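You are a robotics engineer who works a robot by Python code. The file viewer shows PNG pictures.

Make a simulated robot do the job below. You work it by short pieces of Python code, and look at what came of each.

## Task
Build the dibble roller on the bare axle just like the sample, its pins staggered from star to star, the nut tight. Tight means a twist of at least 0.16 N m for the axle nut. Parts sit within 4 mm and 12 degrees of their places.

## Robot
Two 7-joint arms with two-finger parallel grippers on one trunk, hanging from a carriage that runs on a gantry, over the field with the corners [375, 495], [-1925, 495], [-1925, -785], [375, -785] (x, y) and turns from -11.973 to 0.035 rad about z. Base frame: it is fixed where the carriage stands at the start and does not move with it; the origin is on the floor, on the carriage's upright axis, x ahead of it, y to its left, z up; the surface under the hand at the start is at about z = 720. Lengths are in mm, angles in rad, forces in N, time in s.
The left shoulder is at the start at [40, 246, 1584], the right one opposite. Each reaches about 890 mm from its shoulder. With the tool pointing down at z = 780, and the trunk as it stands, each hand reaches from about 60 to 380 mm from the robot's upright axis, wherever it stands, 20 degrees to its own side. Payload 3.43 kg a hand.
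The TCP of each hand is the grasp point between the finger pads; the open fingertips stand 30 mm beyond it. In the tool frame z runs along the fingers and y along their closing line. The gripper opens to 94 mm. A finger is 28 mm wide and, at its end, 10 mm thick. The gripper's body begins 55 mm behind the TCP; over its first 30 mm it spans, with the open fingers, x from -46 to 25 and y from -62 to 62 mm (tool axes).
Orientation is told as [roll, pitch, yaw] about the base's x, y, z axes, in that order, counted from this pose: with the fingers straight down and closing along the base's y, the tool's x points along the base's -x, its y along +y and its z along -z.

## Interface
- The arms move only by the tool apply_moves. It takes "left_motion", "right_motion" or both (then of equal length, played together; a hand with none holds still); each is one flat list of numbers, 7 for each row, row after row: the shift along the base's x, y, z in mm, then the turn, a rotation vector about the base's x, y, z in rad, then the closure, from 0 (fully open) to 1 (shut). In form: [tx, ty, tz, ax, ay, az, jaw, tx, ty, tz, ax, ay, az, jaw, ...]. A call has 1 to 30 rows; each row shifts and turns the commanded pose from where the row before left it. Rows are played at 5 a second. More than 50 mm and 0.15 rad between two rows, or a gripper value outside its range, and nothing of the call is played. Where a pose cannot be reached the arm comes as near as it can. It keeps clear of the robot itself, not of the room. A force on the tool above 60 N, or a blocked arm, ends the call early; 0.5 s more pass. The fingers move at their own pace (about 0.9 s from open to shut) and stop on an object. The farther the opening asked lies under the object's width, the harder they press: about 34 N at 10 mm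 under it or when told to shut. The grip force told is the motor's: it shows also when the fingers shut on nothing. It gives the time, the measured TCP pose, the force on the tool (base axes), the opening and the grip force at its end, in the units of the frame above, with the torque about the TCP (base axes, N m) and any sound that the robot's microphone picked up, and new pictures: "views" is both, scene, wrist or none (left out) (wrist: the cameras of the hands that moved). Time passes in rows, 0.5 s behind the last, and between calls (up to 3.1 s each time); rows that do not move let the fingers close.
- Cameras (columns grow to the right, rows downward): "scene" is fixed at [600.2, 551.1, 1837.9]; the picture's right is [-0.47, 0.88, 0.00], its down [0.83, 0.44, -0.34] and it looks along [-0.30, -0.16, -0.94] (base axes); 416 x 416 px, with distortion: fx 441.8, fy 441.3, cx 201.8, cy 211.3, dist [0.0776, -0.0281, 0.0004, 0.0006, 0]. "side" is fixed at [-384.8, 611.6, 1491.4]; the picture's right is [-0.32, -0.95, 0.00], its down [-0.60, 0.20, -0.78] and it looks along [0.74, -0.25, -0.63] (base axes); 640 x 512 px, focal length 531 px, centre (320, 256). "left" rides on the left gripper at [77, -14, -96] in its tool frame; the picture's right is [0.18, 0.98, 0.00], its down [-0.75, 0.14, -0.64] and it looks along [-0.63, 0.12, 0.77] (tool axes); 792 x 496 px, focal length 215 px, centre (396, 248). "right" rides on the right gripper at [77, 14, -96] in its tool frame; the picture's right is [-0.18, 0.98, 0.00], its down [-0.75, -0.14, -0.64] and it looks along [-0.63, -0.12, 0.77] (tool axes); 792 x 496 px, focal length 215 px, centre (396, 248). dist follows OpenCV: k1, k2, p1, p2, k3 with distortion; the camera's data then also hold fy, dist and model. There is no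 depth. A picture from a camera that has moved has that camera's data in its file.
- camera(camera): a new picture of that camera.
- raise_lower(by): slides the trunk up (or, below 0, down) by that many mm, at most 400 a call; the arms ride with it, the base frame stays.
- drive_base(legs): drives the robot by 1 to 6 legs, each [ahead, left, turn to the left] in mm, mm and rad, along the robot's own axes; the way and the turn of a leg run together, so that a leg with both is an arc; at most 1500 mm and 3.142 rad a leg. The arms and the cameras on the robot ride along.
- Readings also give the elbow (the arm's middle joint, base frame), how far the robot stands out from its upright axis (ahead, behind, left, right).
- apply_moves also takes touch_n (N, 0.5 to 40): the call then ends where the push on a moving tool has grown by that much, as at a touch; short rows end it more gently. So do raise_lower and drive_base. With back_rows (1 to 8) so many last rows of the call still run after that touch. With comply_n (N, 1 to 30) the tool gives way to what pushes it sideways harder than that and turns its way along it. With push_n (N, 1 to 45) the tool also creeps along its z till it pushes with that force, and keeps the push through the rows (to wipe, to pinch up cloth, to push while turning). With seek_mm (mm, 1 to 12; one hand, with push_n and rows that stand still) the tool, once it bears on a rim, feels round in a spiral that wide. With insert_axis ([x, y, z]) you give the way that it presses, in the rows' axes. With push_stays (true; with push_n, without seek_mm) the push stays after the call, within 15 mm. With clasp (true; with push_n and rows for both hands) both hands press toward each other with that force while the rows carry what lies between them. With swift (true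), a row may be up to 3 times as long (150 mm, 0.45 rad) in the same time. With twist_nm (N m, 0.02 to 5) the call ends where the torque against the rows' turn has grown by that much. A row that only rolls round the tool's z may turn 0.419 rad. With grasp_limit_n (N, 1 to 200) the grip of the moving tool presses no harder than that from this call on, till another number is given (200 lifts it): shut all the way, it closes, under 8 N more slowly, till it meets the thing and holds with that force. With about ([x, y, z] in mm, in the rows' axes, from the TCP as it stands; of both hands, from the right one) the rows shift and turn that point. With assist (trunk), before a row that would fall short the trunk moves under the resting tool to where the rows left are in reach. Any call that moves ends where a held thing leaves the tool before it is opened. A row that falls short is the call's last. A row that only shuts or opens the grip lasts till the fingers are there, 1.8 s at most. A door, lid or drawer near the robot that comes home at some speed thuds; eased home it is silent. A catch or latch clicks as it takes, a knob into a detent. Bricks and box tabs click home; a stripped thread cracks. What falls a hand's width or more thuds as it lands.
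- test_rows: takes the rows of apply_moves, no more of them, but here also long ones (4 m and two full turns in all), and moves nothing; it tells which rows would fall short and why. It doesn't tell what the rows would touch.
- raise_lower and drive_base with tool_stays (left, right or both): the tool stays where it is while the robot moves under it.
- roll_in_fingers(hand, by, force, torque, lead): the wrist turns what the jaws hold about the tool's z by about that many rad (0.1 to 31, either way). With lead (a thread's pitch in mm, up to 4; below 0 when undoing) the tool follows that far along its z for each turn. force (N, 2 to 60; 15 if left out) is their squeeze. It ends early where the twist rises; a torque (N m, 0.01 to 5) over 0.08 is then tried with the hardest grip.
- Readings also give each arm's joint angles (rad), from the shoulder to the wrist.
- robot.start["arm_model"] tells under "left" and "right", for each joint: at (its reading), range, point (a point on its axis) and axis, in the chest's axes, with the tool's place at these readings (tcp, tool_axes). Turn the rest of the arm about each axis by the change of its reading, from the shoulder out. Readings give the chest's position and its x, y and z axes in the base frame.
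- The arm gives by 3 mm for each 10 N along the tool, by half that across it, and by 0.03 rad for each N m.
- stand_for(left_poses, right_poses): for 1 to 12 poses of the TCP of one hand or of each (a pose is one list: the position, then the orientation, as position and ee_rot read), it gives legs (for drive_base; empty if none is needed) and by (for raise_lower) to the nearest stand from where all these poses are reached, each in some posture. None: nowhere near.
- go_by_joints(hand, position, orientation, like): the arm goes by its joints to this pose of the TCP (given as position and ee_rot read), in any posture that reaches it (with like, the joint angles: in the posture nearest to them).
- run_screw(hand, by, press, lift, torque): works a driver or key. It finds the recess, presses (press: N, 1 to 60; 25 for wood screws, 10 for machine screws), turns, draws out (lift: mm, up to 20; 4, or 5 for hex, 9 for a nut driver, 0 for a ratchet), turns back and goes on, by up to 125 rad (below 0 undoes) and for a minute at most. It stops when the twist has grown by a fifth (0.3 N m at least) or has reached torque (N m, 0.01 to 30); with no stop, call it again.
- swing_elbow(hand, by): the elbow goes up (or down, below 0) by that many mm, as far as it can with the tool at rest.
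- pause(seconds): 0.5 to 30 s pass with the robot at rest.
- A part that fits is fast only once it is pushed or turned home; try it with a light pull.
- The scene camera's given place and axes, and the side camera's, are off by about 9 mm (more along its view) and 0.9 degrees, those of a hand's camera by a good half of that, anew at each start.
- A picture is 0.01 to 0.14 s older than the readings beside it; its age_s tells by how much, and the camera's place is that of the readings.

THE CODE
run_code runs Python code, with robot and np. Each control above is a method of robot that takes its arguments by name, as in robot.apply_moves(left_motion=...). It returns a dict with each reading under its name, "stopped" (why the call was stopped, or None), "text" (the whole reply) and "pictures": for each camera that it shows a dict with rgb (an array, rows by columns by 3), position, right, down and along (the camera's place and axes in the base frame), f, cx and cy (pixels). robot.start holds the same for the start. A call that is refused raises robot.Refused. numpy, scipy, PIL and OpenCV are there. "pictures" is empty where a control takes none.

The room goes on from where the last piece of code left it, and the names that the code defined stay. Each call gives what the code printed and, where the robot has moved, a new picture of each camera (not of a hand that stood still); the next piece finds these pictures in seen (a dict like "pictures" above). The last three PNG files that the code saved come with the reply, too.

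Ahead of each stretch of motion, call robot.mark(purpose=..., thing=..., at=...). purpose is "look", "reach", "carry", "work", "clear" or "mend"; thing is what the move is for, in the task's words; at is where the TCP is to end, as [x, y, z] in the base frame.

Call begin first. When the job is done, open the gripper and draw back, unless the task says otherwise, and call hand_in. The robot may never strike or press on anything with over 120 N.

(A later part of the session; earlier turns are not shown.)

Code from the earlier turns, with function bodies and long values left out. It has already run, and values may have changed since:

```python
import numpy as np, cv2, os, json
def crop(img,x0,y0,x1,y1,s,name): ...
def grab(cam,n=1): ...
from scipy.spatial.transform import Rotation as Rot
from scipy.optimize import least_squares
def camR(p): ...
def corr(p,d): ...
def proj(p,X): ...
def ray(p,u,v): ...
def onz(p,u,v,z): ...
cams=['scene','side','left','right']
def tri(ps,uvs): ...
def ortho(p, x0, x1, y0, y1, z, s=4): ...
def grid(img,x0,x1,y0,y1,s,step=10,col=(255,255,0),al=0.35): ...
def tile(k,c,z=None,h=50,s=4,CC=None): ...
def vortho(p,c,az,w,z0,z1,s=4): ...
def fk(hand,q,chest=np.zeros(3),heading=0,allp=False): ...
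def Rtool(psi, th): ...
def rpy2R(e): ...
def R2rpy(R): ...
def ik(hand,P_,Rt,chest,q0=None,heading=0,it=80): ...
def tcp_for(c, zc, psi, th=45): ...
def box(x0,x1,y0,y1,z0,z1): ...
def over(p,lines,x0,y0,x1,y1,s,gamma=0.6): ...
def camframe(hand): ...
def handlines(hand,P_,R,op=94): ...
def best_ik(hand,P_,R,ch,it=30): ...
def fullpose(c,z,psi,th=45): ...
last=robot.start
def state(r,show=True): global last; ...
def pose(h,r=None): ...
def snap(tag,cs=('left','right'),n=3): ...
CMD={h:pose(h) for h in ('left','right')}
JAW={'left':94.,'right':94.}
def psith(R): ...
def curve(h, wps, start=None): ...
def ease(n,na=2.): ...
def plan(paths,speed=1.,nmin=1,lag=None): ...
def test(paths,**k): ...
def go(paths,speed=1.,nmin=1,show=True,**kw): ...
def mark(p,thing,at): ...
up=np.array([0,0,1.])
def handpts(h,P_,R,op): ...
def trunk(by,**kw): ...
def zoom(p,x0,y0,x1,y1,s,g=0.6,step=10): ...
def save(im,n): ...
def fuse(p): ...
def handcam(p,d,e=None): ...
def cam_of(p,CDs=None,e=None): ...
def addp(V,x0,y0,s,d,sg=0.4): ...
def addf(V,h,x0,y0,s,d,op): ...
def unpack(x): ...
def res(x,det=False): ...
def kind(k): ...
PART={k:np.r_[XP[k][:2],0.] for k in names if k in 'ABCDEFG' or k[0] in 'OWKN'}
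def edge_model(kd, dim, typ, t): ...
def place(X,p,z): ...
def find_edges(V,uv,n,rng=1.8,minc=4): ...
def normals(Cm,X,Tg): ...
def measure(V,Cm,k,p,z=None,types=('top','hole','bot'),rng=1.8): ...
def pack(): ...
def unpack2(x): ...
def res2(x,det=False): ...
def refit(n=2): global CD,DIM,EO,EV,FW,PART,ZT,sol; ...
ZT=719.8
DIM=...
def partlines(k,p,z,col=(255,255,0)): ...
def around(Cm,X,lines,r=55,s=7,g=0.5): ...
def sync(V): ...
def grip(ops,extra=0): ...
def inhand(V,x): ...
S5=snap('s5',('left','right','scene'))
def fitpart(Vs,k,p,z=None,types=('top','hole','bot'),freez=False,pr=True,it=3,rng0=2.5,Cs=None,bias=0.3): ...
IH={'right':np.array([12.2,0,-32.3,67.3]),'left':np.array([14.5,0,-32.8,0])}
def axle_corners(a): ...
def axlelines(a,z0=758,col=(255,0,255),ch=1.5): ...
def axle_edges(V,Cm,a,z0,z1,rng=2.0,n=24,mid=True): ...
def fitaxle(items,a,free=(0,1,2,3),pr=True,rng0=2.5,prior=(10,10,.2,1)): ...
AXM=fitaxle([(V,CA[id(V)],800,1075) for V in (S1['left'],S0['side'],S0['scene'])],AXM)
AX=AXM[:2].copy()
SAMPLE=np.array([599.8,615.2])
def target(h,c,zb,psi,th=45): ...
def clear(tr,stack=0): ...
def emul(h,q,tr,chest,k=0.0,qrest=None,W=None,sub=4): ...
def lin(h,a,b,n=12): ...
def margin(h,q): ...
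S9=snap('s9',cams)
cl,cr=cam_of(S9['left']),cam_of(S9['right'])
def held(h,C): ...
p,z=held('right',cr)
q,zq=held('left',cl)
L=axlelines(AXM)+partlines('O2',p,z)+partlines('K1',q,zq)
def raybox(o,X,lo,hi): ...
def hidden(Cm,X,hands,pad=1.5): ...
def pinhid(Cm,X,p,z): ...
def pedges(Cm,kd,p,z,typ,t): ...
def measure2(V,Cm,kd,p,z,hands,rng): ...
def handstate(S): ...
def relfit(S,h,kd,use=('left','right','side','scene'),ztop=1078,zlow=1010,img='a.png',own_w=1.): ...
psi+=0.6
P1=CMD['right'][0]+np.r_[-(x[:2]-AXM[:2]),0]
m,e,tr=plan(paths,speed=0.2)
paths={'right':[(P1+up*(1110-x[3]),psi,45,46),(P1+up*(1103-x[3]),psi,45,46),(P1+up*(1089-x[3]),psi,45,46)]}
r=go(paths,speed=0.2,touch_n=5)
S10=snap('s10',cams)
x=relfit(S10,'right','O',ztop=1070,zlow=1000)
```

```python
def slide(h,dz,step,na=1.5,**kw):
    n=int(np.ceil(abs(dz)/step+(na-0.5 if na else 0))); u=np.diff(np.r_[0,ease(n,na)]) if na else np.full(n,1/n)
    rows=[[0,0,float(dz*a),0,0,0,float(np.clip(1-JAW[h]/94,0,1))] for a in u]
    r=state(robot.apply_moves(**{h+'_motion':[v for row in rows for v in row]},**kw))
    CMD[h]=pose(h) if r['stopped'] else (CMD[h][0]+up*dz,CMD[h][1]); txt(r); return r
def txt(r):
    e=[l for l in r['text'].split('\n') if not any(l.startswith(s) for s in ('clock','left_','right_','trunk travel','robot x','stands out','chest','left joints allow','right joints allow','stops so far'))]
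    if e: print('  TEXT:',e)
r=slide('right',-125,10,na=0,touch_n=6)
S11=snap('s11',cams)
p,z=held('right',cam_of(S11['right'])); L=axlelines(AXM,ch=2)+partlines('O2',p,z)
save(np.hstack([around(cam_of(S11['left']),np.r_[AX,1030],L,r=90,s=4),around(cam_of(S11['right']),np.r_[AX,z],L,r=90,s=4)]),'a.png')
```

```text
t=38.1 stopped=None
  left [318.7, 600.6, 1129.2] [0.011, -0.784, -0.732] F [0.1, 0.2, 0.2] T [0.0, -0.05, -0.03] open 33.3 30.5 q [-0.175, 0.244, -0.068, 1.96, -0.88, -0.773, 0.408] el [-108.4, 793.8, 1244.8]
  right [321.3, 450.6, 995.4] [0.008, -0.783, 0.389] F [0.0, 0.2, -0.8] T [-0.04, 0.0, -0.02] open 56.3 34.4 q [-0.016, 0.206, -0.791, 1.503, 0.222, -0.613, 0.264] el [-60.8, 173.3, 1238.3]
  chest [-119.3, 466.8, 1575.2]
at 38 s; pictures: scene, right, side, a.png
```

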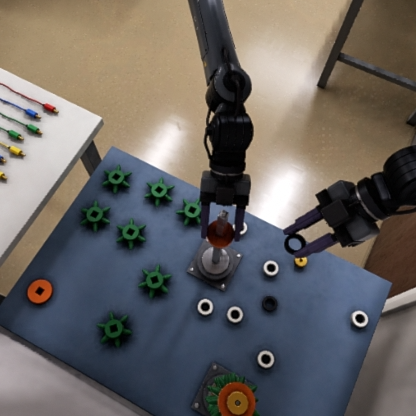

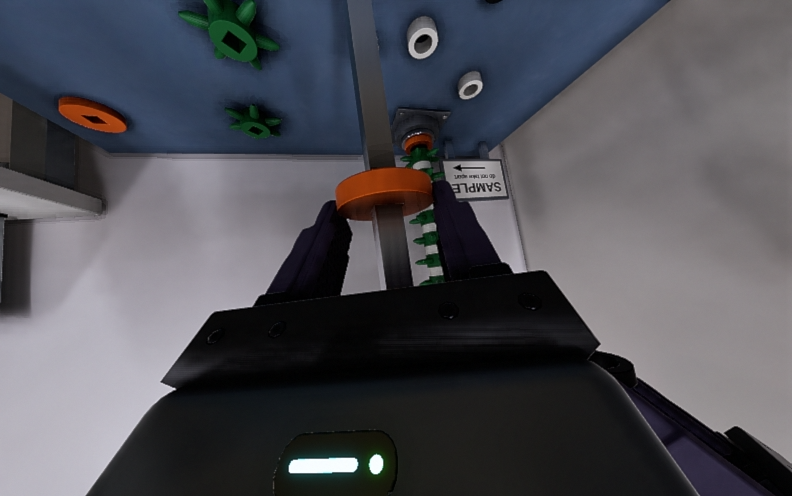

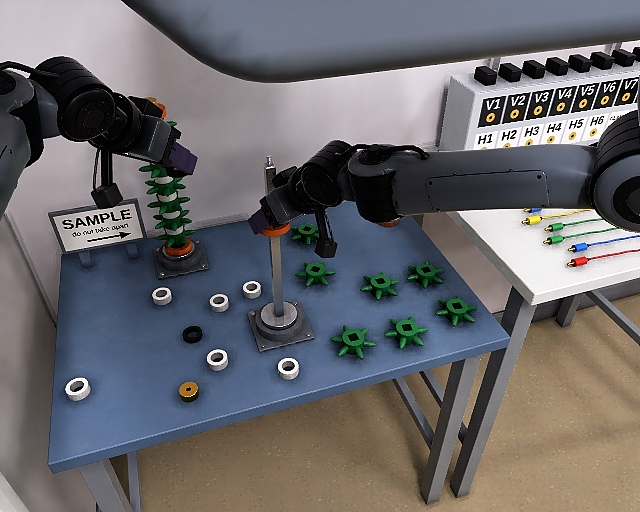

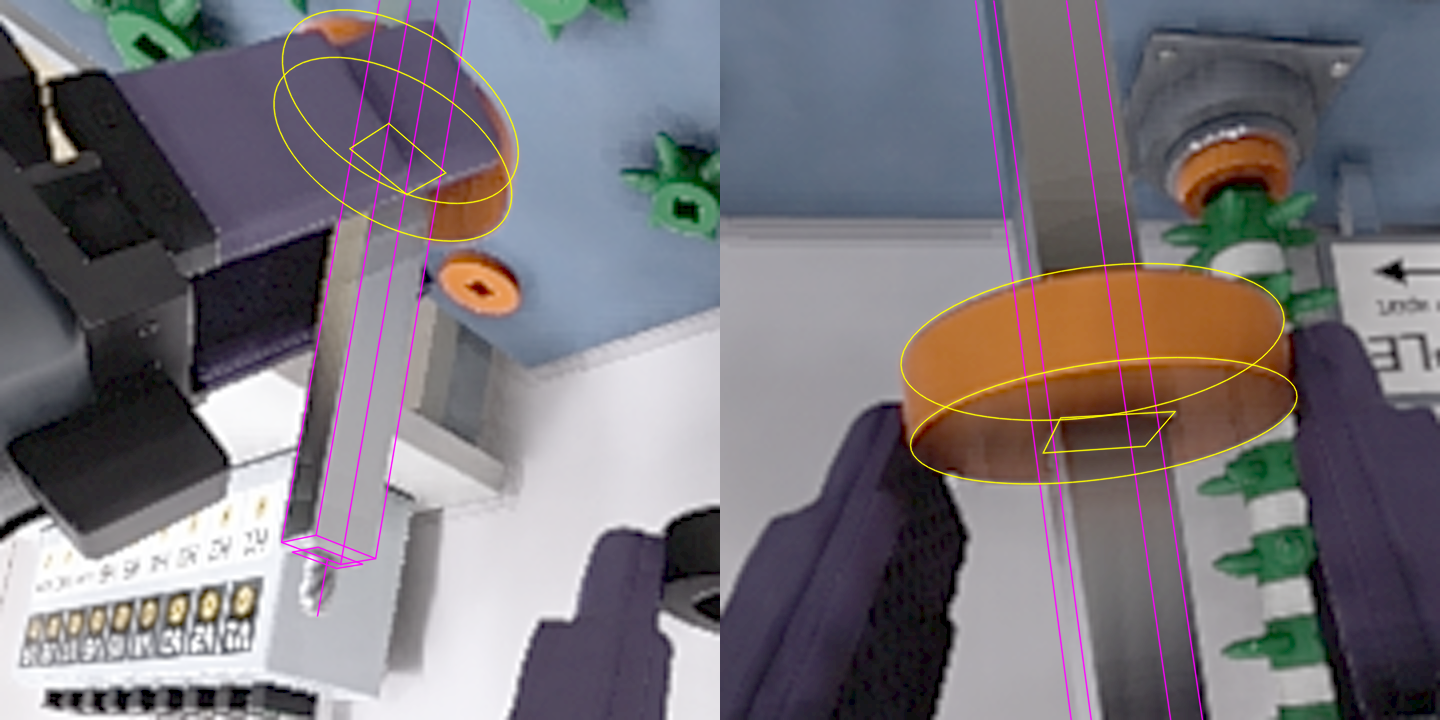

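```python
for S in (S9,S10,S11):
    for h in ('left','right'):
        p=S[h]; print(h,p['P'],(p['position']-p['R']@camframe(h)[0]).round(1), (fk(h,last[h+'_joint angles'],np.array(last['chest position']))[0]).round(1) if S is S11 else '')
def segdist(a,b,c):
    d=b-a; t=np.clip((c-a[:2])@d[:2]/(d[:2]@d[:2]),0,1); p=a+t*d; return np.linalg.norm(p[:2]-c),p[2]
def sim(h,T_,q=None,chest=None,pr=True):
    q=last[h+'_joint angles'] if q is None else q; chest=np.array(last['chest position']) if chest is None else np.array(chest,float)
    o=emul(h,q,T_,chest,sub=2); mg=min(margin(h,a[0]) for a in o); ey=[a[1][1] for a in o]; fa=1e3; fw=1e3
    for a in o:
        _,_,pts,_=fk(h,a[0],chest,0,True); d,z=segdist(pts[3],pts[5],AX)
        if z<1170: fa=min(fa,d-55)
        for t in np.linspace(0,1,6):
            X=pts[3]+t*(pts[5]-pts[3]); fw=min(fw,np.linalg.norm([max(X[1]-30,0),max(X[2]-833,0),max(150-X[0],0)])-55)
    if pr: print('  sim',h,'margin %.2f err %.1f elbow y %d..%d  forearm-axle %d white %d'%(mg,max(a[2] for a in o),min(ey),max(ey),fa,fw),'end q',o[-1][0].round(2),o[-1][1].round())
    return o[-1][0],mg,max(ey)
def line(Pa,A,Pb,B,n=10): return [(Pa+(Pb-Pa)*t,Rtool(A+(B-A)*t,45)) for t in np.linspace(0,1,n)]
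ch=np.array(last['chest position'])
for dz in (95,120):
    c2=ch-up*dz; P_=pose('right')[0]-up*dz
    sim('right',line(P_,22.7,np.r_[P_[:2],788],22.7),chest=c2)
    Pl=pose('left')[0]-up*dz
    for psi in (-30,-36):
        Pt=target('left',AX,1106,psi)
        q,_,_=sim('left',line(Pl,-42,Pt+[-10,40,10],psi)+line(Pt+[-10,40,10],psi,Pt,psi,3),chest=c2)
        sim('left',line(Pt,psi,np.r_[Pt[:2],800],psi),q,c2)
```

```text
left [ 318.5  600.3 1128.9] [ 318.6  600.7 1129. ] 
right [ 326.   440.  1147.3] [ 325.9  439.4 1149. ] 
left [ 318.7  600.7 1129.2] [ 318.8  601.1 1129.3] 
right [ 321.9  449.9 1120.6] [ 322.4  451.1 1121.4] 
left [ 318.7  600.6 1129.2] [ 318.6  601.2 1128.9] [ 318.6  601.4 1129.9]
right [321.3 450.6 995.4] [321.8 451.5 995.7] [321.8 450.1 996. ]
  sim right margin 0.46 err 0.0 elbow y 176..222  forearm-axle 91 white 294 end q [ 0.09  0.06 -0.8   0.97  0.21 -0.26  0.32] [ -27.  222. 1144.]
  sim left margin 0.29 err 0.0 elbow y 747..785  forearm-axle 1000 white 609 end q [ 0.11  0.28 -0.71  2.12 -0.19 -1.25  0.51] [ -19.  786. 1153.]
  sim left margin 0.46 err 0.0 elbow y 737..819  forearm-axle 94 white 452 end q [ 0.2   0.15 -1.06  1.01  0.19 -0.31  0.5 ] [   3.  737. 1151.]
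  sim left margin 0.32 err 0.0 elbow y 717..786  forearm-axle 1000 white 619 end q [ 0.05  0.17 -0.52  2.11 -0.58 -1.21  0.59] [ -36.  757. 1146.]
  sim left margin 0.47 err 0.0 elbow y 738..811  forearm-axle 94 white 465 end q [ 0.17  0.15 -0.93  1.02  0.06 -0.26  0.35] [  -4.  738. 1149.]
  sim right margin 0.51 err 0.0 elbow y 175..207  forearm-axle 91 white 284 end q [ 0.05  0.11 -0.8   1.12  0.21 -0.35  0.31] [ -39.  207. 1118.]
  sim left margin 0.26 err 0.0 elbow y 727..785  forearm-axle 197 white 609 end q [ 0.15  0.24 -0.63  2.16 -0.5  -1.32  0.76] [  -5.  776. 1129.]
  sim left margin 0.42 err 0.0 elbow y 769..847  forearm-axle 94 white 452 end q [ 0.3   0.26 -1.28  1.15  0.23 -0.43  0.7 ] [  29.  770. 1138.]
  sim left margin 0.04 err 0.0 elbow y 672..786  forearm-axle 197 white 619 end q [ 0.11  0.13 -0.45  2.13 -0.91 -1.27  0.87] [ -14.  743. 1123.]
  sim left margin 0.43 err 0.0 elbow y 768..836  forearm-axle 94 white 465 end q [ 0.22  0.25 -1.09  1.16  0.09 -0.36  0.5 ] [   9.  768. 1131.]
at 38 s; pictures: none, as the robot has not moved
```

```python
C5=cam_of(S5['left'])
for uv in ((606,281),(606,298)):
    d=ray(C5,*uv); t=np.sqrt(np.sum((SAMPLE-C5['position'][:2])**2)-29**2)/np.linalg.norm(d[:2]); print(C5['position']+d*t)
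mark('carry','orange end disc',target('right',AX,760,22.7))
r=trunk(-130)
zb=pose('right')[0][2]+IH['right'][2]; print('bottom',zb)
r=slide('right',770-zb,22)
r=slide('right',-22,3,na=0,touch_n=3)
print('bottom',pose('right')[0][2]+IH['right'][2])
S12=snap('s12',('left','right'))
```

```text
[606.883 585.776 756.675]
[606.811 586.08  768.585]
t=40.3 stopped=None
  left [318.8, 601.1, 1000.3] [0.013, -0.785, -0.736] F [0.3, 0.5, -0.1] T [0.02, 0.03, 0.04] open 33.3 30.2 q [-0.176, 0.243, -0.066, 1.96, -0.881, -0.775, 0.407] el [-107.8, 794.5, 1114.5]
  right [321.8, 450.3, 865.8] [0.008, -0.783, 0.389] F [1.1, 0.5, -1.3] T [-0.01, 0.02, 0.0] open 56.3 33.9 q [-0.007, 0.215, -0.806, 1.501, 0.225, -0.613, 0.279] el [-62.7, 170.0, 1108.0]
  chest [-118.8, 466.8, 1445.6]
   left reading-cmd [0.3 0.6 1.3]
   right reading-cmd [-0.4 -0.5  0.5]
bottom 833.5
t=41.5 stopped=None
  left [319.0, 601.3, 999.2] [0.012, -0.783, -0.734] F [-0.2, -0.4, 0.3] T [-0.01, 0.04, -0.01] open 33.3 30.0 q [-0.175, 0.243, -0.066, 1.958, -0.881, -0.775, 0.405] el [-107.8, 794.5, 1114.5]
  right [323.0, 450.5, 803.0] [0.008, -0.783, 0.391] F [-0.4, 0.3, -1.3] T [-0.07, 0.02, -0.02] open 56.3 34.4 q [0.035, 0.143, -0.81, 1.236, 0.213, -0.428, 0.304] el [-46.5, 194.9, 1108.4]
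  chest [-118.9, 466.7, 1445.6]
t=43.4 stopped=stopped in row 7 (right hand): the force on the tool changed by as much as was asked; the commanded pose now lies on the row's line, as far along as the tool got
  left [319.0, 601.4, 999.1] [0.012, -0.783, -0.734] F [0.2, 0.4, 0.3] T [0.01, 0.02, 0.02] open 33.3 30.5 q [-0.175, 0.243, -0.066, 1.958, -0.881, -0.775, 0.405] el [-107.8, 794.5, 1114.5]
  right [322.4, 449.3, 787.5] [0.006, -0.783, 0.391] F [-0.7, 0.0, 1.1] T [0.02, -0.03, 0.0] open 56.3 34.0 q [0.047, 0.124, -0.81, 1.166, 0.211, -0.38, 0.307] el [-41.9, 202.1, 1108.7]
  chest [-118.9, 466.7, 1445.5]
  TEXT: ["stopped in row 7 (right hand): the force on the tool changed by as much as was asked; the commanded pose now lies on the row's line, as far along as the tool got"]
bottom 755.2
at 43 s; pictures: scene, right, left, side
```

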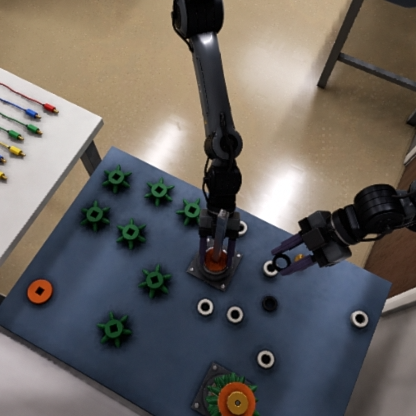

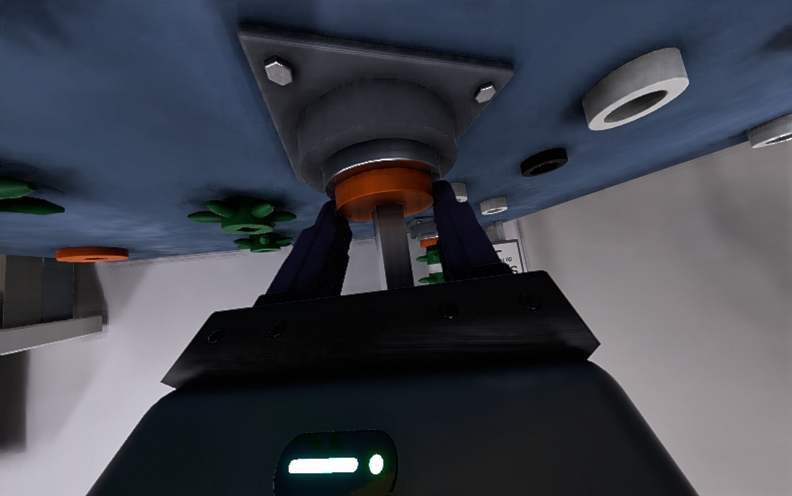

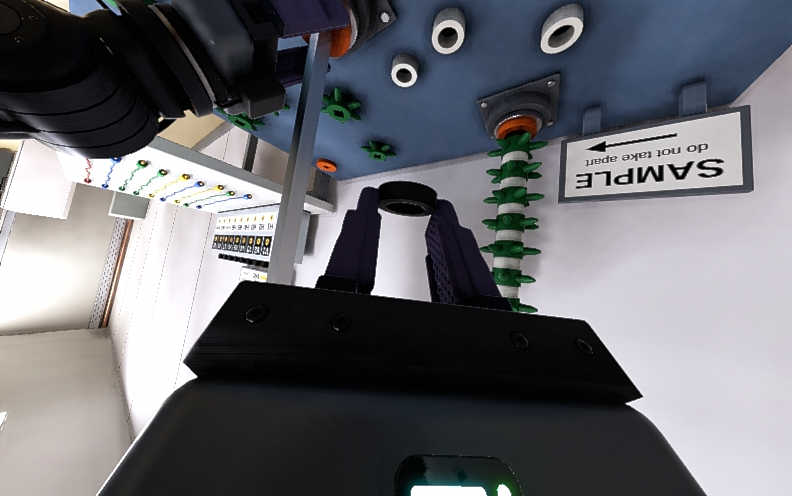

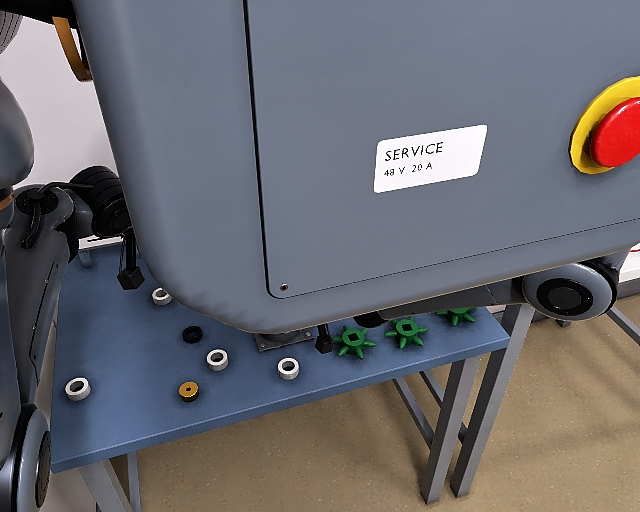

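```python
DIM['W']=np.array([17,18,12.])
def hv(psi): a=np.radians(psi); return np.array([np.cos(a),np.sin(a),0.])
def check(paths,stack=0,speed=1.,opn=None):
    J=dict(JAW); JAW.update(opn or {})
    m,e,tr=plan(paths,speed); JAW.update(J); clear(tr,stack); ok=True
    for h in tr:
        q,mg,ey=sim(h,[CMD[h]]+tr[h])
        ok&=mg>0.12 and (h=='right' or ey<815)
    t=robot.test_rows(**m)['text']; print('  rows',len(list(m.values())[0])//7,t)
    return ok and t.startswith('every row is in reach')
def go(paths,speed=1.,nmin=1,show=True,opn=None,hold=0,**kw):
    JAW.update(opn or {})
    m,e,tr=plan(paths,speed,nmin)
    for h in paths:
        k=h+'_motion'
        if opn: m[k]=[0,0,0,0,0,0,float(np.clip(1-JAW[h]/94,0,1))]+m[k]
        m[k]=m[k]+[0,0,0,0,0,0,m[k][-1]]*hold
    r=state(robot.apply_moves(**m,**kw),show)
    for h in e:
        JAW[h]=e[h][2]; CMD[h]=pose(h) if r['stopped'] else e[h][:2]; P_,R=pose(h)
        print('  ',h,'reading-cmd',(P_-e[h][0]).round(1),Rot.from_matrix(R@e[h][1].T).as_rotvec().round(4))
    txt(r); return r
sync(S12)
P0=CMD['right'][0]; hE=tcp_for(PART['E'],ZT+12,30.2)
paths={'right':[(P0-hv(22.7)*70+up*45,22.7,45,76),(np.r_[270,320,885],27,45,72),(hE+up*(65+45),30.2,45,68)]}
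if check(paths,opn={'right':76}):
    mark('clear','orange end disc',paths['right'][-1][0])
    r=go(paths,opn={'right':76})
    mark('carry','black ring',target('left',AX,768,-30))
    r=trunk(130)
    Pt=target('left',AX,1107,-30)
    paths={'left':[(Pt+[-5,40,25],-32,45,24),(Pt,-30,45,24)]}
    print(check(paths))
```

```text
right {'axle': 6, 'sample': 252, 'white': 123, 'table': 43}
  sim right margin 0.55 err 0.0 elbow y 21..193  forearm-axle 100 white 156 end q [ 0.01  0.67 -0.54  1.52 -0.33 -0.29  0.59] [ -51.   22. 1171.]
  rows 9 every row is in reach
t=46.2 stopped=None
  left [319.1, 601.4, 999.1] [0.012, -0.783, -0.734] F [-0.6, 0.0, 0.5] T [0.0, 0.02, 0.01] open 33.3 30.7 q [-0.175, 0.243, -0.066, 1.958, -0.88, -0.775, 0.405] el [-107.8, 794.5, 1114.5]
  right [359.4, 218.6, 873.4] [-0.003, -0.788, 0.527] F [0.3, 0.4, 0.0] T [0.02, 0.0, 0.0] open 68.2 0.0 q [0.002, 0.67, -0.534, 1.527, -0.325, -0.297, 0.592] el [-51.0, 23.1, 1169.0]
  chest [-118.8, 466.8, 1445.6]
   right reading-cmd [ 1.2 -0.1  0.5] [-0.001 -0.003 -0.002]
t=48.4 stopped=None
  left [318.5, 601.3, 1128.3] [0.012, -0.783, -0.734] F [-0.3, -0.1, 0.0] T [-0.03, 0.0, -0.05] open 33.3 30.5 q [-0.176, 0.243, -0.066, 1.957, -0.88, -0.773, 0.403] el [-107.1, 788.3, 1246.3]
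  right [356.7, 218.3, 1003.4] [-0.005, -0.788, 0.527] F [0.0, 0.3, 0.2] T [0.0, -0.02, 0.02] open 68.2 0.1 q [0.003, 0.675, -0.545, 1.527, -0.316, -0.295, 0.595] el [-49.5, 21.9, 1300.6]
  chest [-118.6, 467.0, 1575.0]
   left reading-cmd [-0.5 -0.3 -1.1]
   right reading-cmd [-1.5 -0.4  0.5]
left {'axle': 16, 'sample': 194, 'white': 486, 'table': 381}
  sim left margin 0.50 err 0.0 elbow y 738..786  forearm-axle 1000 white 610 end q [-0.11  0.13 -0.62  1.92  0.09 -0.98  0.04] [ -89.  739. 1236.]
  rows 6 every row is in reach
True
at 48 s; pictures: scene, right, left, side
```

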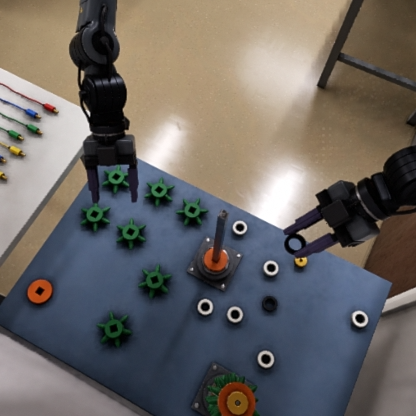

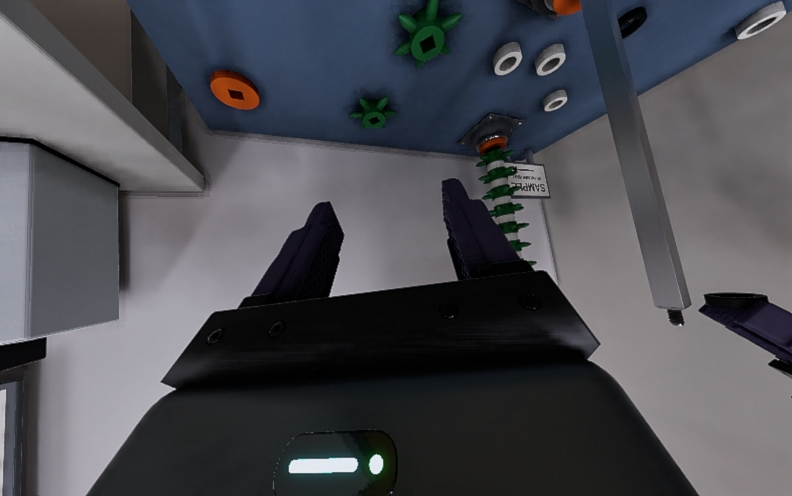

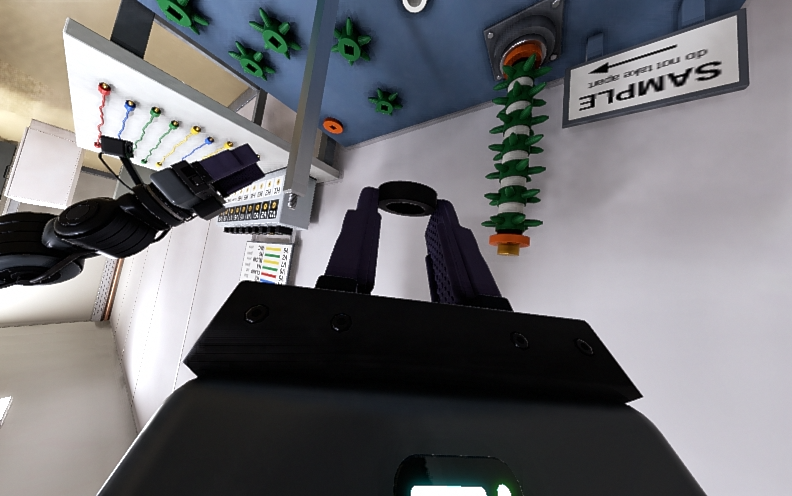

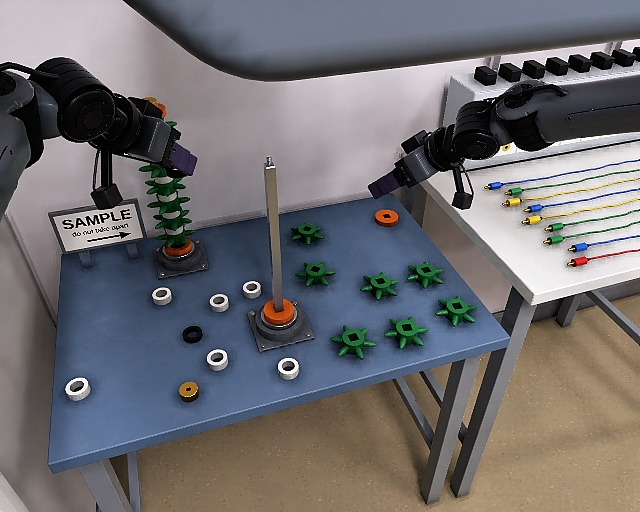

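```python
mark('carry','black ring',target('left',AX,768,-30))
r=go(paths,hold=1)
S=snap('k1top',cams)
x=relfit(S,'left','K')
x2=relfit(S,'left','K',use=('left','right'),img=None)
x2=relfit(S,'left','K',use=('left','scene'),img=None)
```

```text
t=50.0 stopped=None
  left [320.8, 461.9, 1138.4] [-0.003, -0.785, -0.521] F [-0.2, -0.8, -0.1] T [0.0, 0.01, -0.05] open 33.3 30.0 q [-0.101, 0.134, -0.628, 1.922, 0.087, -0.979, 0.045] el [-88.5, 738.8, 1236.0]
  right [356.5, 218.1, 1003.6] [-0.005, -0.788, 0.527] F [1.6, -1.0, 0.4] T [-0.03, 0.01, 0.01] open 68.2 0.0 q [0.003, 0.675, -0.545, 1.527, -0.316, -0.297, 0.597] el [-50.7, 22.5, 1298.7]
  chest [-118.6, 467.0, 1575.0]
   left reading-cmd [-0.   0.6 -1.4] [-0.002  0.001  0.001]
le.top:61/0.13/0.39 le.hole:42/0.26/0.38 le.bot:25/-0.47/0.19 le.sil:20/0.29/0.43 ri.top:4/0.34/0.20 ri.bot:10/0.30/0.68 ri.sil:6/0.45/0.89 si.top:11/0.32/0.45 si.hole:7/-0.49/0.30 si.bot:5/-0.86/0.46 sc.top:10/-0.68/0.23 sc.hole:18/0.57/0.49 sc.bot:6/0.69/0.24 le.ax2:20/-0.13/0.22 le.ax0:20/0.00/0.30 le.ax1:20/0.04/0.16 ri.ax3:20/-0.04/0.07 ri.ax1:20/0.03/0.10 si.ax2:20/0.04/0.25 si.ax0:10/0.00/0.15 sc.ax1:11/0.08/0.16 sc.ax3:19/-0.16/0.13 sc.ax0:6/-0.16/0.22
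part-axle [ 1.29 -0.07] sd [0.09 0.06] yaw -29.9 bottom 1106.7 | by readings [-0.5   0.67] 1106.5 shifts [ 0.2 -0.3  2.7  0.9 -0.2 -1.4 -0.2  0.6]
le.top:61/0.10/0.43 le.hole:42/0.27/0.40 le.bot:25/-0.45/0.21 le.sil:20/0.24/0.43 ri.top:4/0.41/0.25 ri.bot:9/0.21/0.65 ri.sil:6/0.28/0.86 le.ax2:20/-0.11/0.23 le.ax0:20/0.02/0.30 le.ax1:20/0.06/0.16 ri.ax3:20/-0.02/0.07 ri.ax1:20/0.04/0.10
part-axle [1.21 0.01] sd [0.1  0.07] yaw -29.9 bottom 1106.9 | by readings [-0.5   0.67] 1106.5 shifts [ 0.2 -0.5  2.6  0.8]
le.top:58/0.08/0.36 le.hole:42/0.21/0.37 le.bot:25/-0.59/0.20 le.sil:20/0.29/0.44 sc.top:10/-0.58/0.25 sc.hole:19/0.63/0.51 sc.bot:6/0.70/0.19 le.ax2:20/-0.11/0.23 le.ax0:20/0.01/0.30 le.ax1:20/0.05/0.16 sc.ax1:11/0.11/0.22 sc.ax3:19/-0.12/0.14 sc.ax0:5/-0.04/0.14
part-axle [ 1.86 -0.29] sd [0.29 0.12] yaw -29.9 bottom 1106.5 | by readings [-0.5   0.67] 1106.5 shifts [ 0.1 -0.2 -0.1  0.1]
at 50 s; pictures: scene, left, side, a.png
```

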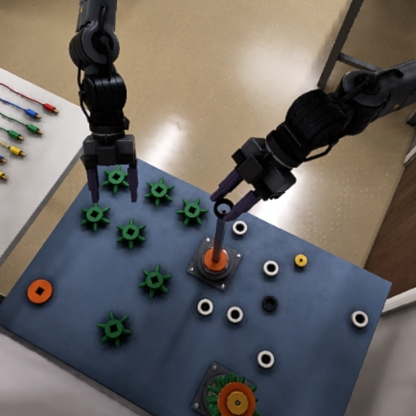

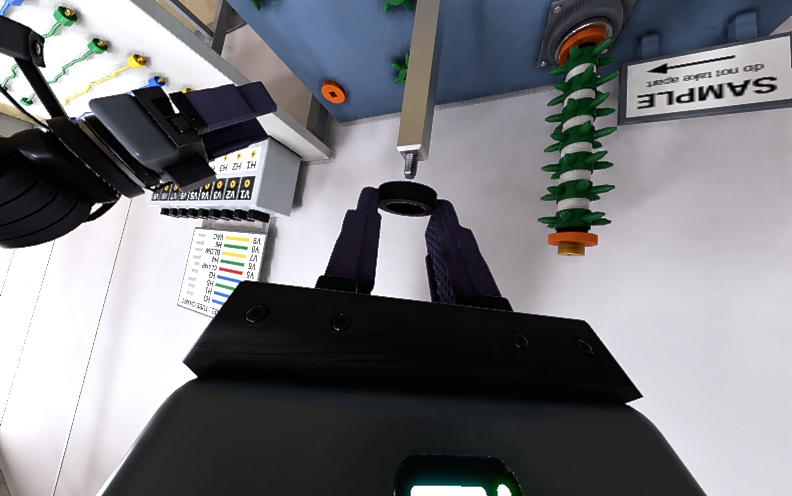

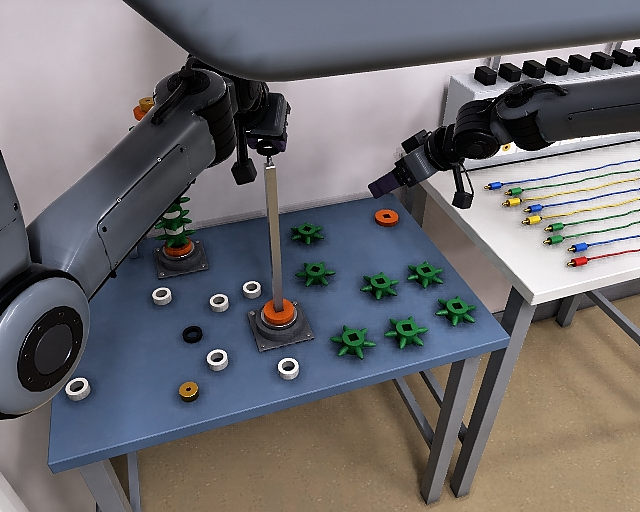

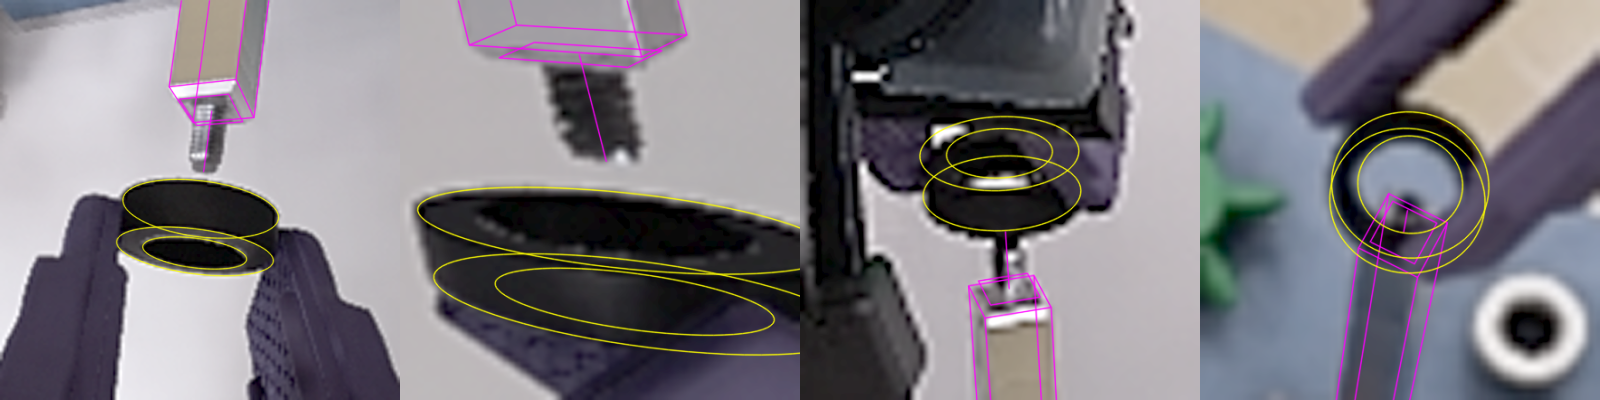

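```python
Cq=cam_of(S['right']); Cq['cx']+=2.7; Cq['cy']+=0.9
save(over(Cq,axlelines(AXM,ch=2)+partlines('K',x[:3],x[3]),630,290,740,370,14,0.5),'a.png')
for ro,ri in((18,12),(18.5,12),(18.5,11.7),(19,12)):
    DIM['K']=np.array([10,ro,ri]); relfit(S,'left','K',use=('left','right'),img=None)
DIM['K']=np.array([10,18,12.])
```

```text
le.top:61/0.10/0.43 le.hole:42/0.27/0.40 le.bot:25/-0.45/0.21 le.sil:20/0.24/0.43 ri.top:4/0.41/0.25 ri.bot:9/0.21/0.65 ri.sil:6/0.28/0.86 le.ax2:20/-0.11/0.23 le.ax0:20/0.02/0.30 le.ax1:20/0.06/0.16 ri.ax3:20/-0.02/0.07 ri.ax1:20/0.04/0.10
part-axle [1.21 0.01] sd [0.1  0.07] yaw -29.9 bottom 1106.9 | by readings [-0.5   0.67] 1106.5 shifts [ 0.2 -0.5  2.6  0.8]
le.top:54/0.30/0.34 le.hole:41/0.20/0.27 le.bot:25/-0.09/0.17 le.sil:8/-0.07/0.39 ri.top:4/0.25/0.20 ri.bot:8/-0.08/0.58 ri.sil:5/-0.00/0.05 le.ax2:20/-0.10/0.19 le.ax0:20/0.02/0.32 le.ax1:20/0.06/0.16 ri.ax3:20/-0.06/0.16 ri.ax1:20/0.04/0.10
part-axle [ 1.25 -0.23] sd [0.09 0.06] yaw -29.9 bottom 1107.3 | by readings [-0.5   0.67] 1106.5 shifts [ 0.3 -1.3  2.4 -0.1]
le.top:54/0.30/0.34 le.hole:43/-0.06/0.28 le.bot:25/-0.09/0.17 le.sil:8/-0.06/0.39 ri.top:4/0.26/0.20 ri.bot:8/-0.08/0.58 ri.sil:5/-0.02/0.05 le.ax2:20/-0.10/0.19 le.ax0:20/0.02/0.32 le.ax1:20/0.06/0.16 ri.ax3:20/-0.06/0.16 ri.ax1:20/0.05/0.10
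part-axle [ 1.24 -0.23] sd [0.09 0.07] yaw -29.9 bottom 1107.4 | by readings [-0.5   0.67] 1106.5 shifts [ 0.3 -1.3  2.4 -0.2]
le.top:50/0.50/0.40 le.hole:41/0.14/0.24 le.bot:24/0.22/0.29 ri.top:4/0.22/0.23 ri.bot:9/-0.11/0.53 ri.sil:5/-0.26/0.75 le.ax2:20/-0.09/0.19 le.ax0:20/0.02/0.30 le.ax1:20/0.07/0.15 ri.ax3:20/-0.14/0.08 ri.ax1:20/0.13/0.13
part-axle [ 1.41 -0.31] sd [0.12 0.08] yaw -29.9 bottom 1107.7 | by readings [-0.5   0.67] 1106.5 shifts [ 0.3 -1.8  2.1 -0.9]
at 50 s; pictures: a.png
```

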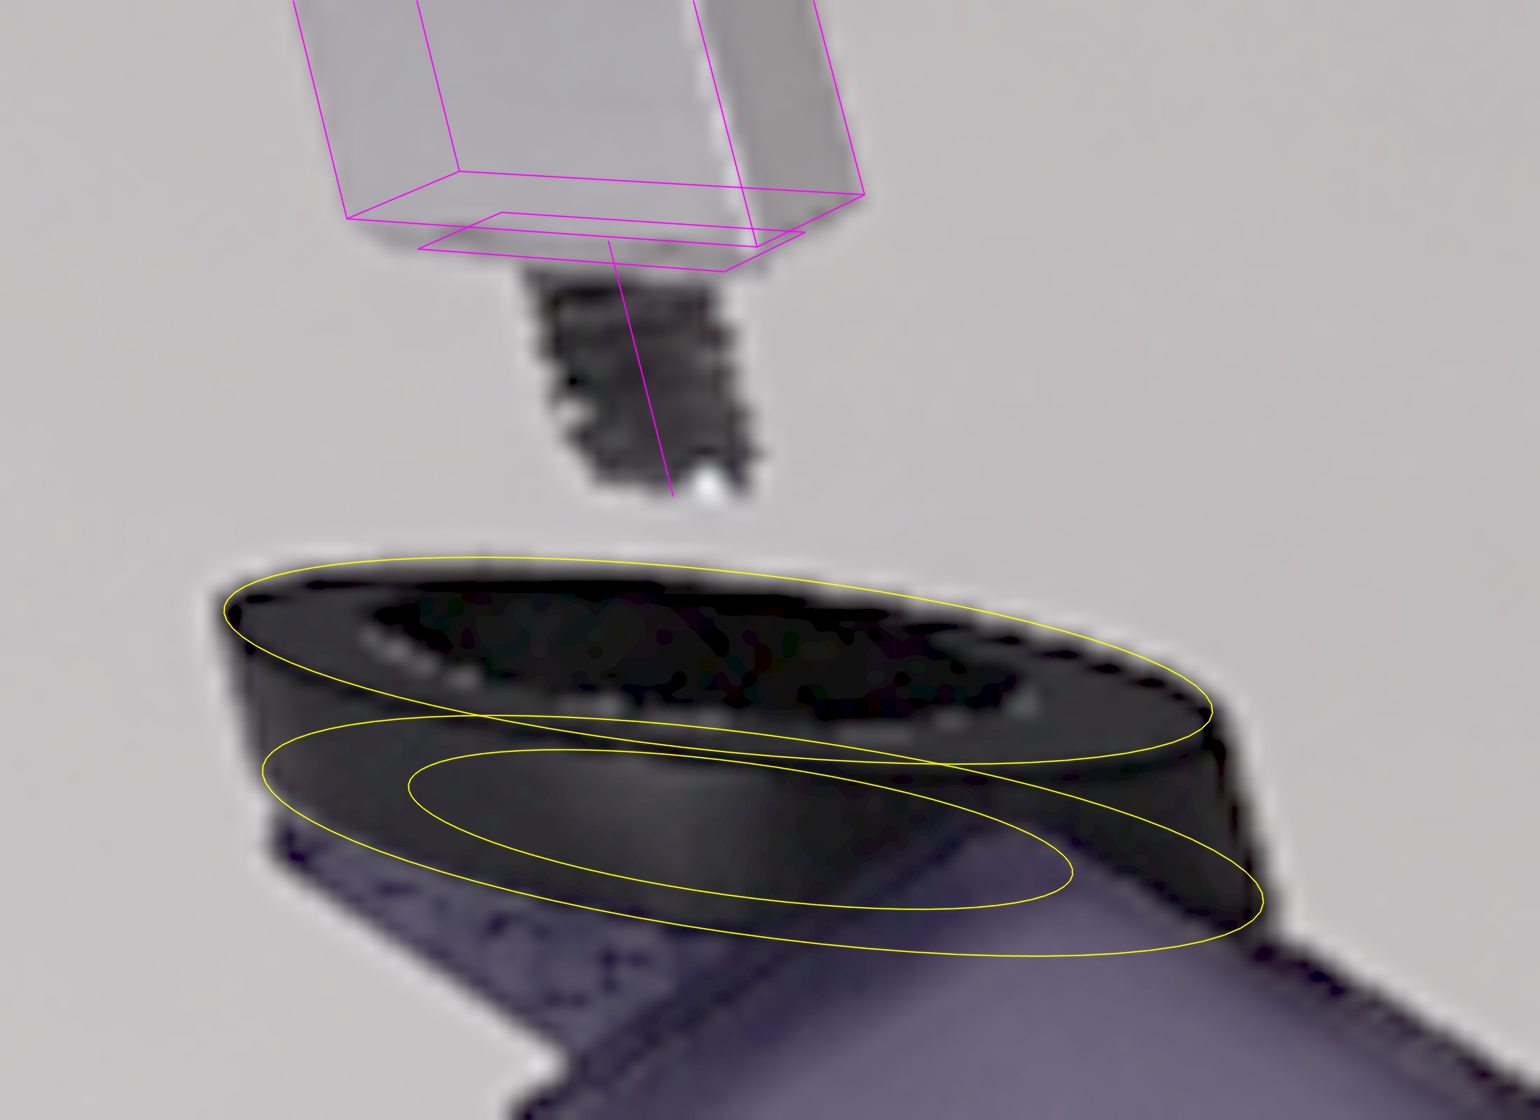

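```python
DIM['K']=np.array([10,18.5,11.8]); DIM['W']=np.array([17,18.5,11.8])
def thread(h,x,dyaw=0.,zend=1066):
    d=np.r_[-(x[:2]-AXM[:2]),0]; c=float(np.clip(1-JAW[h]/94,0,1)); dz=zend-x[3]; n=int(np.ceil(abs(dz)/5))
    w=np.r_[0.4,0.4,0.2,np.zeros(n-3)]; P_,R=CMD[h]
    Rw=Rtool(psith(R)[0]+dyaw,45); rv=Rot.from_matrix(Rw@R.T).as_rotvec()
    d=d-(Rw-R)@Rtool(0,45).T@IH[h][:3]*[1,1,0]
    rows=[np.r_[d*a+up*dz/n,rv*a,c] for a in w]
    r=state(robot.apply_moves(**{h+'_motion':[float(v) for v in np.ravel(rows)]},touch_n=5)); txt(r)
    CMD[h]=pose(h) if r['stopped'] else (P_+d+up*dz,Rw)
    return not r['stopped']
sync({'left':S['left']})
x=relfit(S,'left','K',img=None)
IH['left'][0]=16.3
mark('carry','black ring',target('left',AX,768,-30))
if thread('left',x):
    r=slide('left',944.5-1066,24)
    if not r['stopped'] and np.linalg.norm(r['left_ft_force'])<5:
        r=trunk(-175)
        print('bottom',pose('left')[0][2]+IH['left'][2])
S=snap('k1seat',('left','right'))
```

```text
le.top:54/0.29/0.34 le.hole:43/0.02/0.27 le.bot:25/-0.11/0.17 le.sil:8/-0.05/0.39 ri.top:4/0.23/0.20 ri.bot:8/-0.09/0.58 ri.sil:5/0.06/0.05 si.top:10/0.58/0.61 si.hole:8/-0.24/0.66 si.bot:5/-0.57/0.28 si.sil:2/0.16/0.24 sc.top:10/-0.33/0.21 sc.hole:20/0.55/0.52 sc.bot:7/0.93/0.24 le.ax2:20/-0.10/0.20 le.ax0:20/0.01/0.30 le.ax1:20/0.05/0.16 ri.ax3:20/-0.10/0.15 ri.ax1:20/0.07/0.11 si.ax2:20/-0.02/0.15 si.ax0:10/-0.03/0.14 sc.ax1:11/0.10/0.15 sc.ax3:19/-0.15/0.13 sc.ax0:6/-0.16/0.22
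part-axle [ 1.26 -0.25] sd [0.09 0.06] yaw -29.9 bottom 1107.4 | by readings [-0.5   0.67] 1106.5 shifts [ 0.3 -1.4  2.4 -0.2 -0.2 -0.6 -0.2  0.6]
t=52.2 stopped=None
  left [319.3, 461.0, 1098.7] [0.0, -0.787, -0.521] F [0.4, -1.0, 0.5] T [0.02, -0.03, -0.03] open 33.3 29.5 q [-0.11, 0.134, -0.63, 1.817, 0.082, -0.864, 0.052] el [-90.5, 742.1, 1237.0]
  right [356.6, 218.0, 1003.7] [-0.005, -0.788, 0.527] F [-0.2, 0.9, -0.7] T [0.01, 0.01, 0.01] open 68.2 0.0 q [0.003, 0.675, -0.545, 1.527, -0.316, -0.297, 0.597] el [-50.7, 22.5, 1298.7]
  chest [-118.6, 467.0, 1575.0]
t=53.9 stopped=None
  left [319.7, 461.7, 976.5] [-0.002, -0.787, -0.519] F [-0.6, 0.3, -0.8] T [-0.01, 0.01, 0.03] open 33.3 30.2 q [-0.065, 0.087, -0.635, 1.41, 0.07, -0.525, 0.072] el [-76.2, 722.9, 1233.7]
  right [356.6, 218.1, 1003.7] [-0.005, -0.788, 0.527] F [-1.0, 0.4, -0.4] T [0.01, -0.01, -0.01] open 68.2 0.1 q [0.003, 0.675, -0.545, 1.527, -0.316, -0.297, 0.597] el [-50.7, 22.5, 1298.7]
  chest [-118.6, 467.1, 1575.0]
t=56.6 stopped=None
  left [318.6, 462.2, 801.6] [0.0, -0.787, -0.521] F [0.0, 0.2, -0.1] T [-0.03, -0.04, -0.04] open 33.3 30.4 q [-0.065, 0.089, -0.635, 1.414, 0.07, -0.527, 0.073] el [-74.4, 724.4, 1060.7]
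  right [357.8, 219.4, 829.8] [-0.005, -0.788, 0.527] F [-0.1, -0.4, 0.5] T [-0.02, 0.0, -0.02] open 68.2 0.0 q [0.003, 0.677, -0.543, 1.529, -0.318, -0.297, 0.597] el [-53.6, 21.7, 1127.0]
  chest [-118.5, 467.7, 1398.9]
   left reading-cmd [-0.5 -0.   0.2]
   right reading-cmd [-0.4  0.7  1.9]
bottom 768.8000000000001
at 57 s; pictures: scene, right, left, side
```

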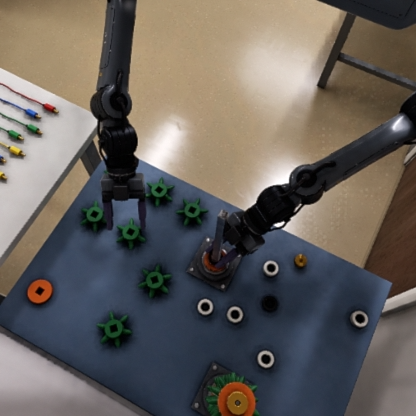

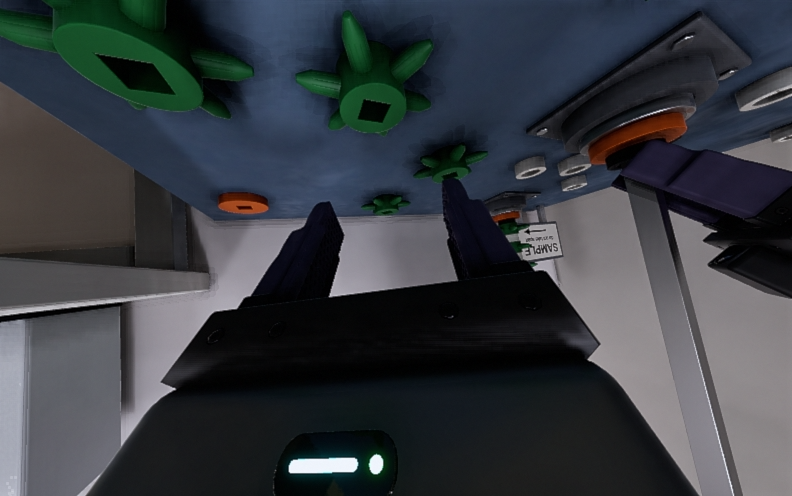

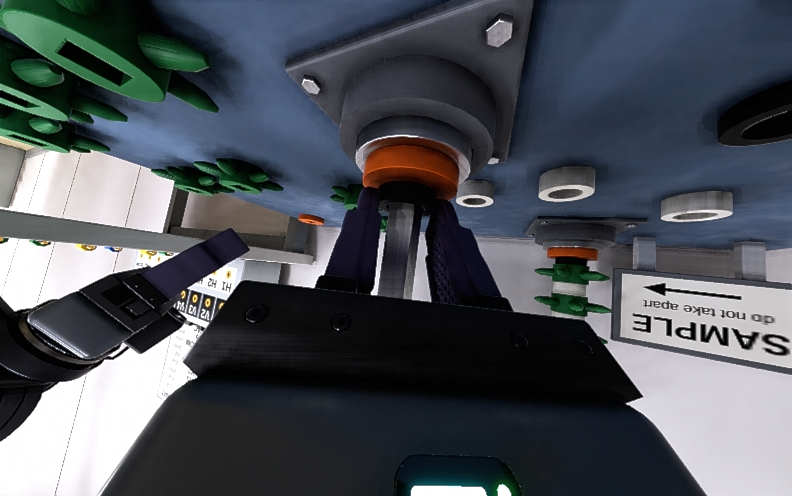

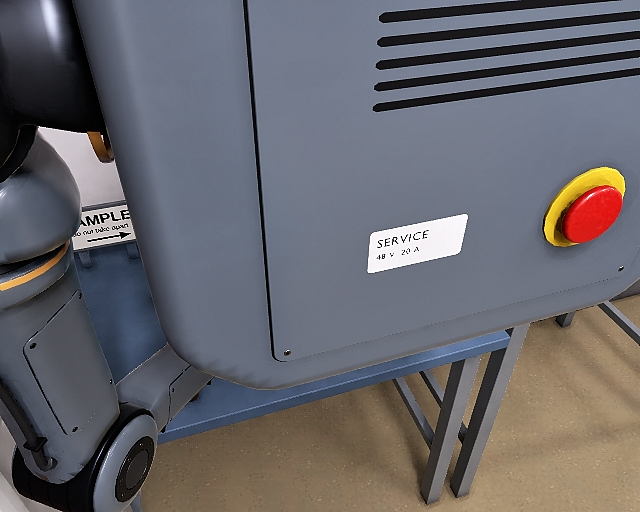

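```python
sync(S)
xe=fitpart([S['right']],'E',PART['E'],types=('top','hole'),freez=0.5); PART['E']=xe[:3].copy()
psE=np.degrees(xe[2])-60; pE=tcp_for(xe,ZT+12.5,psE)
P0=CMD['left'][0]
for psi in (-40,-50):
    pW=tcp_for(PART['W3'],ZT+1.5,psi)
    paths={'left':[(P0-hv(-30)*62+up*25,-30,45,58),(np.array([300,560,830.]),-35,45,58),(np.array([400,545,825.]),psi,45,58),(pW+up*65,psi,45,58)],'right':[(pE,psE,45,68)]}
    print(psi,check(paths,opn={'left':58}))
    q,_,_=sim('left',[CMD['left']]+plan(paths)[2]['left']+line(pW+up*65,psi,pW,psi,4))
    clear({'left':[(pW,Rtool(psi,45),58)]},stack=780)
```

```text
E fit [367.72 224.89] yaw 90.6 z 719.8 shift [-0.3   0.54] [('top', 63, 0.06, 0.37), ('hole', 28, -0.01, 0.32)]
left {'axle': 18, 'sample': 112, 'white': 386, 'table': 56}
right {'axle': 137, 'sample': 370, 'white': 91, 'table': 12}
hands 150
  sim left margin 0.51 err 0.0 elbow y 732..801  forearm-axle 69 white 461 end q [ 0.27  0.11 -0.53  1.11 -0.34 -0.46  0.18] [  38.  735. 1080.]
  sim right margin 0.97 err 0.0 elbow y 23..53  forearm-axle 260 white 81 end q [ 0.07  0.57 -0.61  1.26 -0.27 -0.15  0.49] [ -33.   54. 1107.]
  rows 8 every row is in reach
-40 True
  sim left margin 0.43 err 0.0 elbow y 705..801  forearm-axle 69 white 461 end q [ 0.37  0.03 -0.56  0.74 -0.28 -0.23  0.1 ] [  68.  706. 1092.]
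left {'axle': 0, 'sample': 113, 'white': 410, 'table': 2}
left {'axle': 18, 'sample': 108, 'white': 386, 'table': 56}
right {'axle': 137, 'sample': 370, 'white': 91, 'table': 12}
hands 150
  sim left margin 0.51 err 0.0 elbow y 732..806  forearm-axle 89 white 461 end q [ 0.35  0.14 -0.54  1.03 -0.52 -0.38  0.15] [  63.  745. 1091.]
  sim right margin 0.97 err 0.0 elbow y 23..53  forearm-axle 260 white 81 end q [ 0.07  0.57 -0.61  1.26 -0.27 -0.15  0.49] [ -33.   54. 1107.]
  rows 8 every row is in reach
-50 True
  sim left margin 0.44 err 0.0 elbow y 709..806  forearm-axle 89 white 461 end q [ 0.47  0.04 -0.58  0.6  -0.45 -0.14  0.03] [  97.  709. 1108.]
left {'axle': 12, 'sample': 108, 'white': 413, 'table': 2}
at 57 s; pictures: scene, side
```

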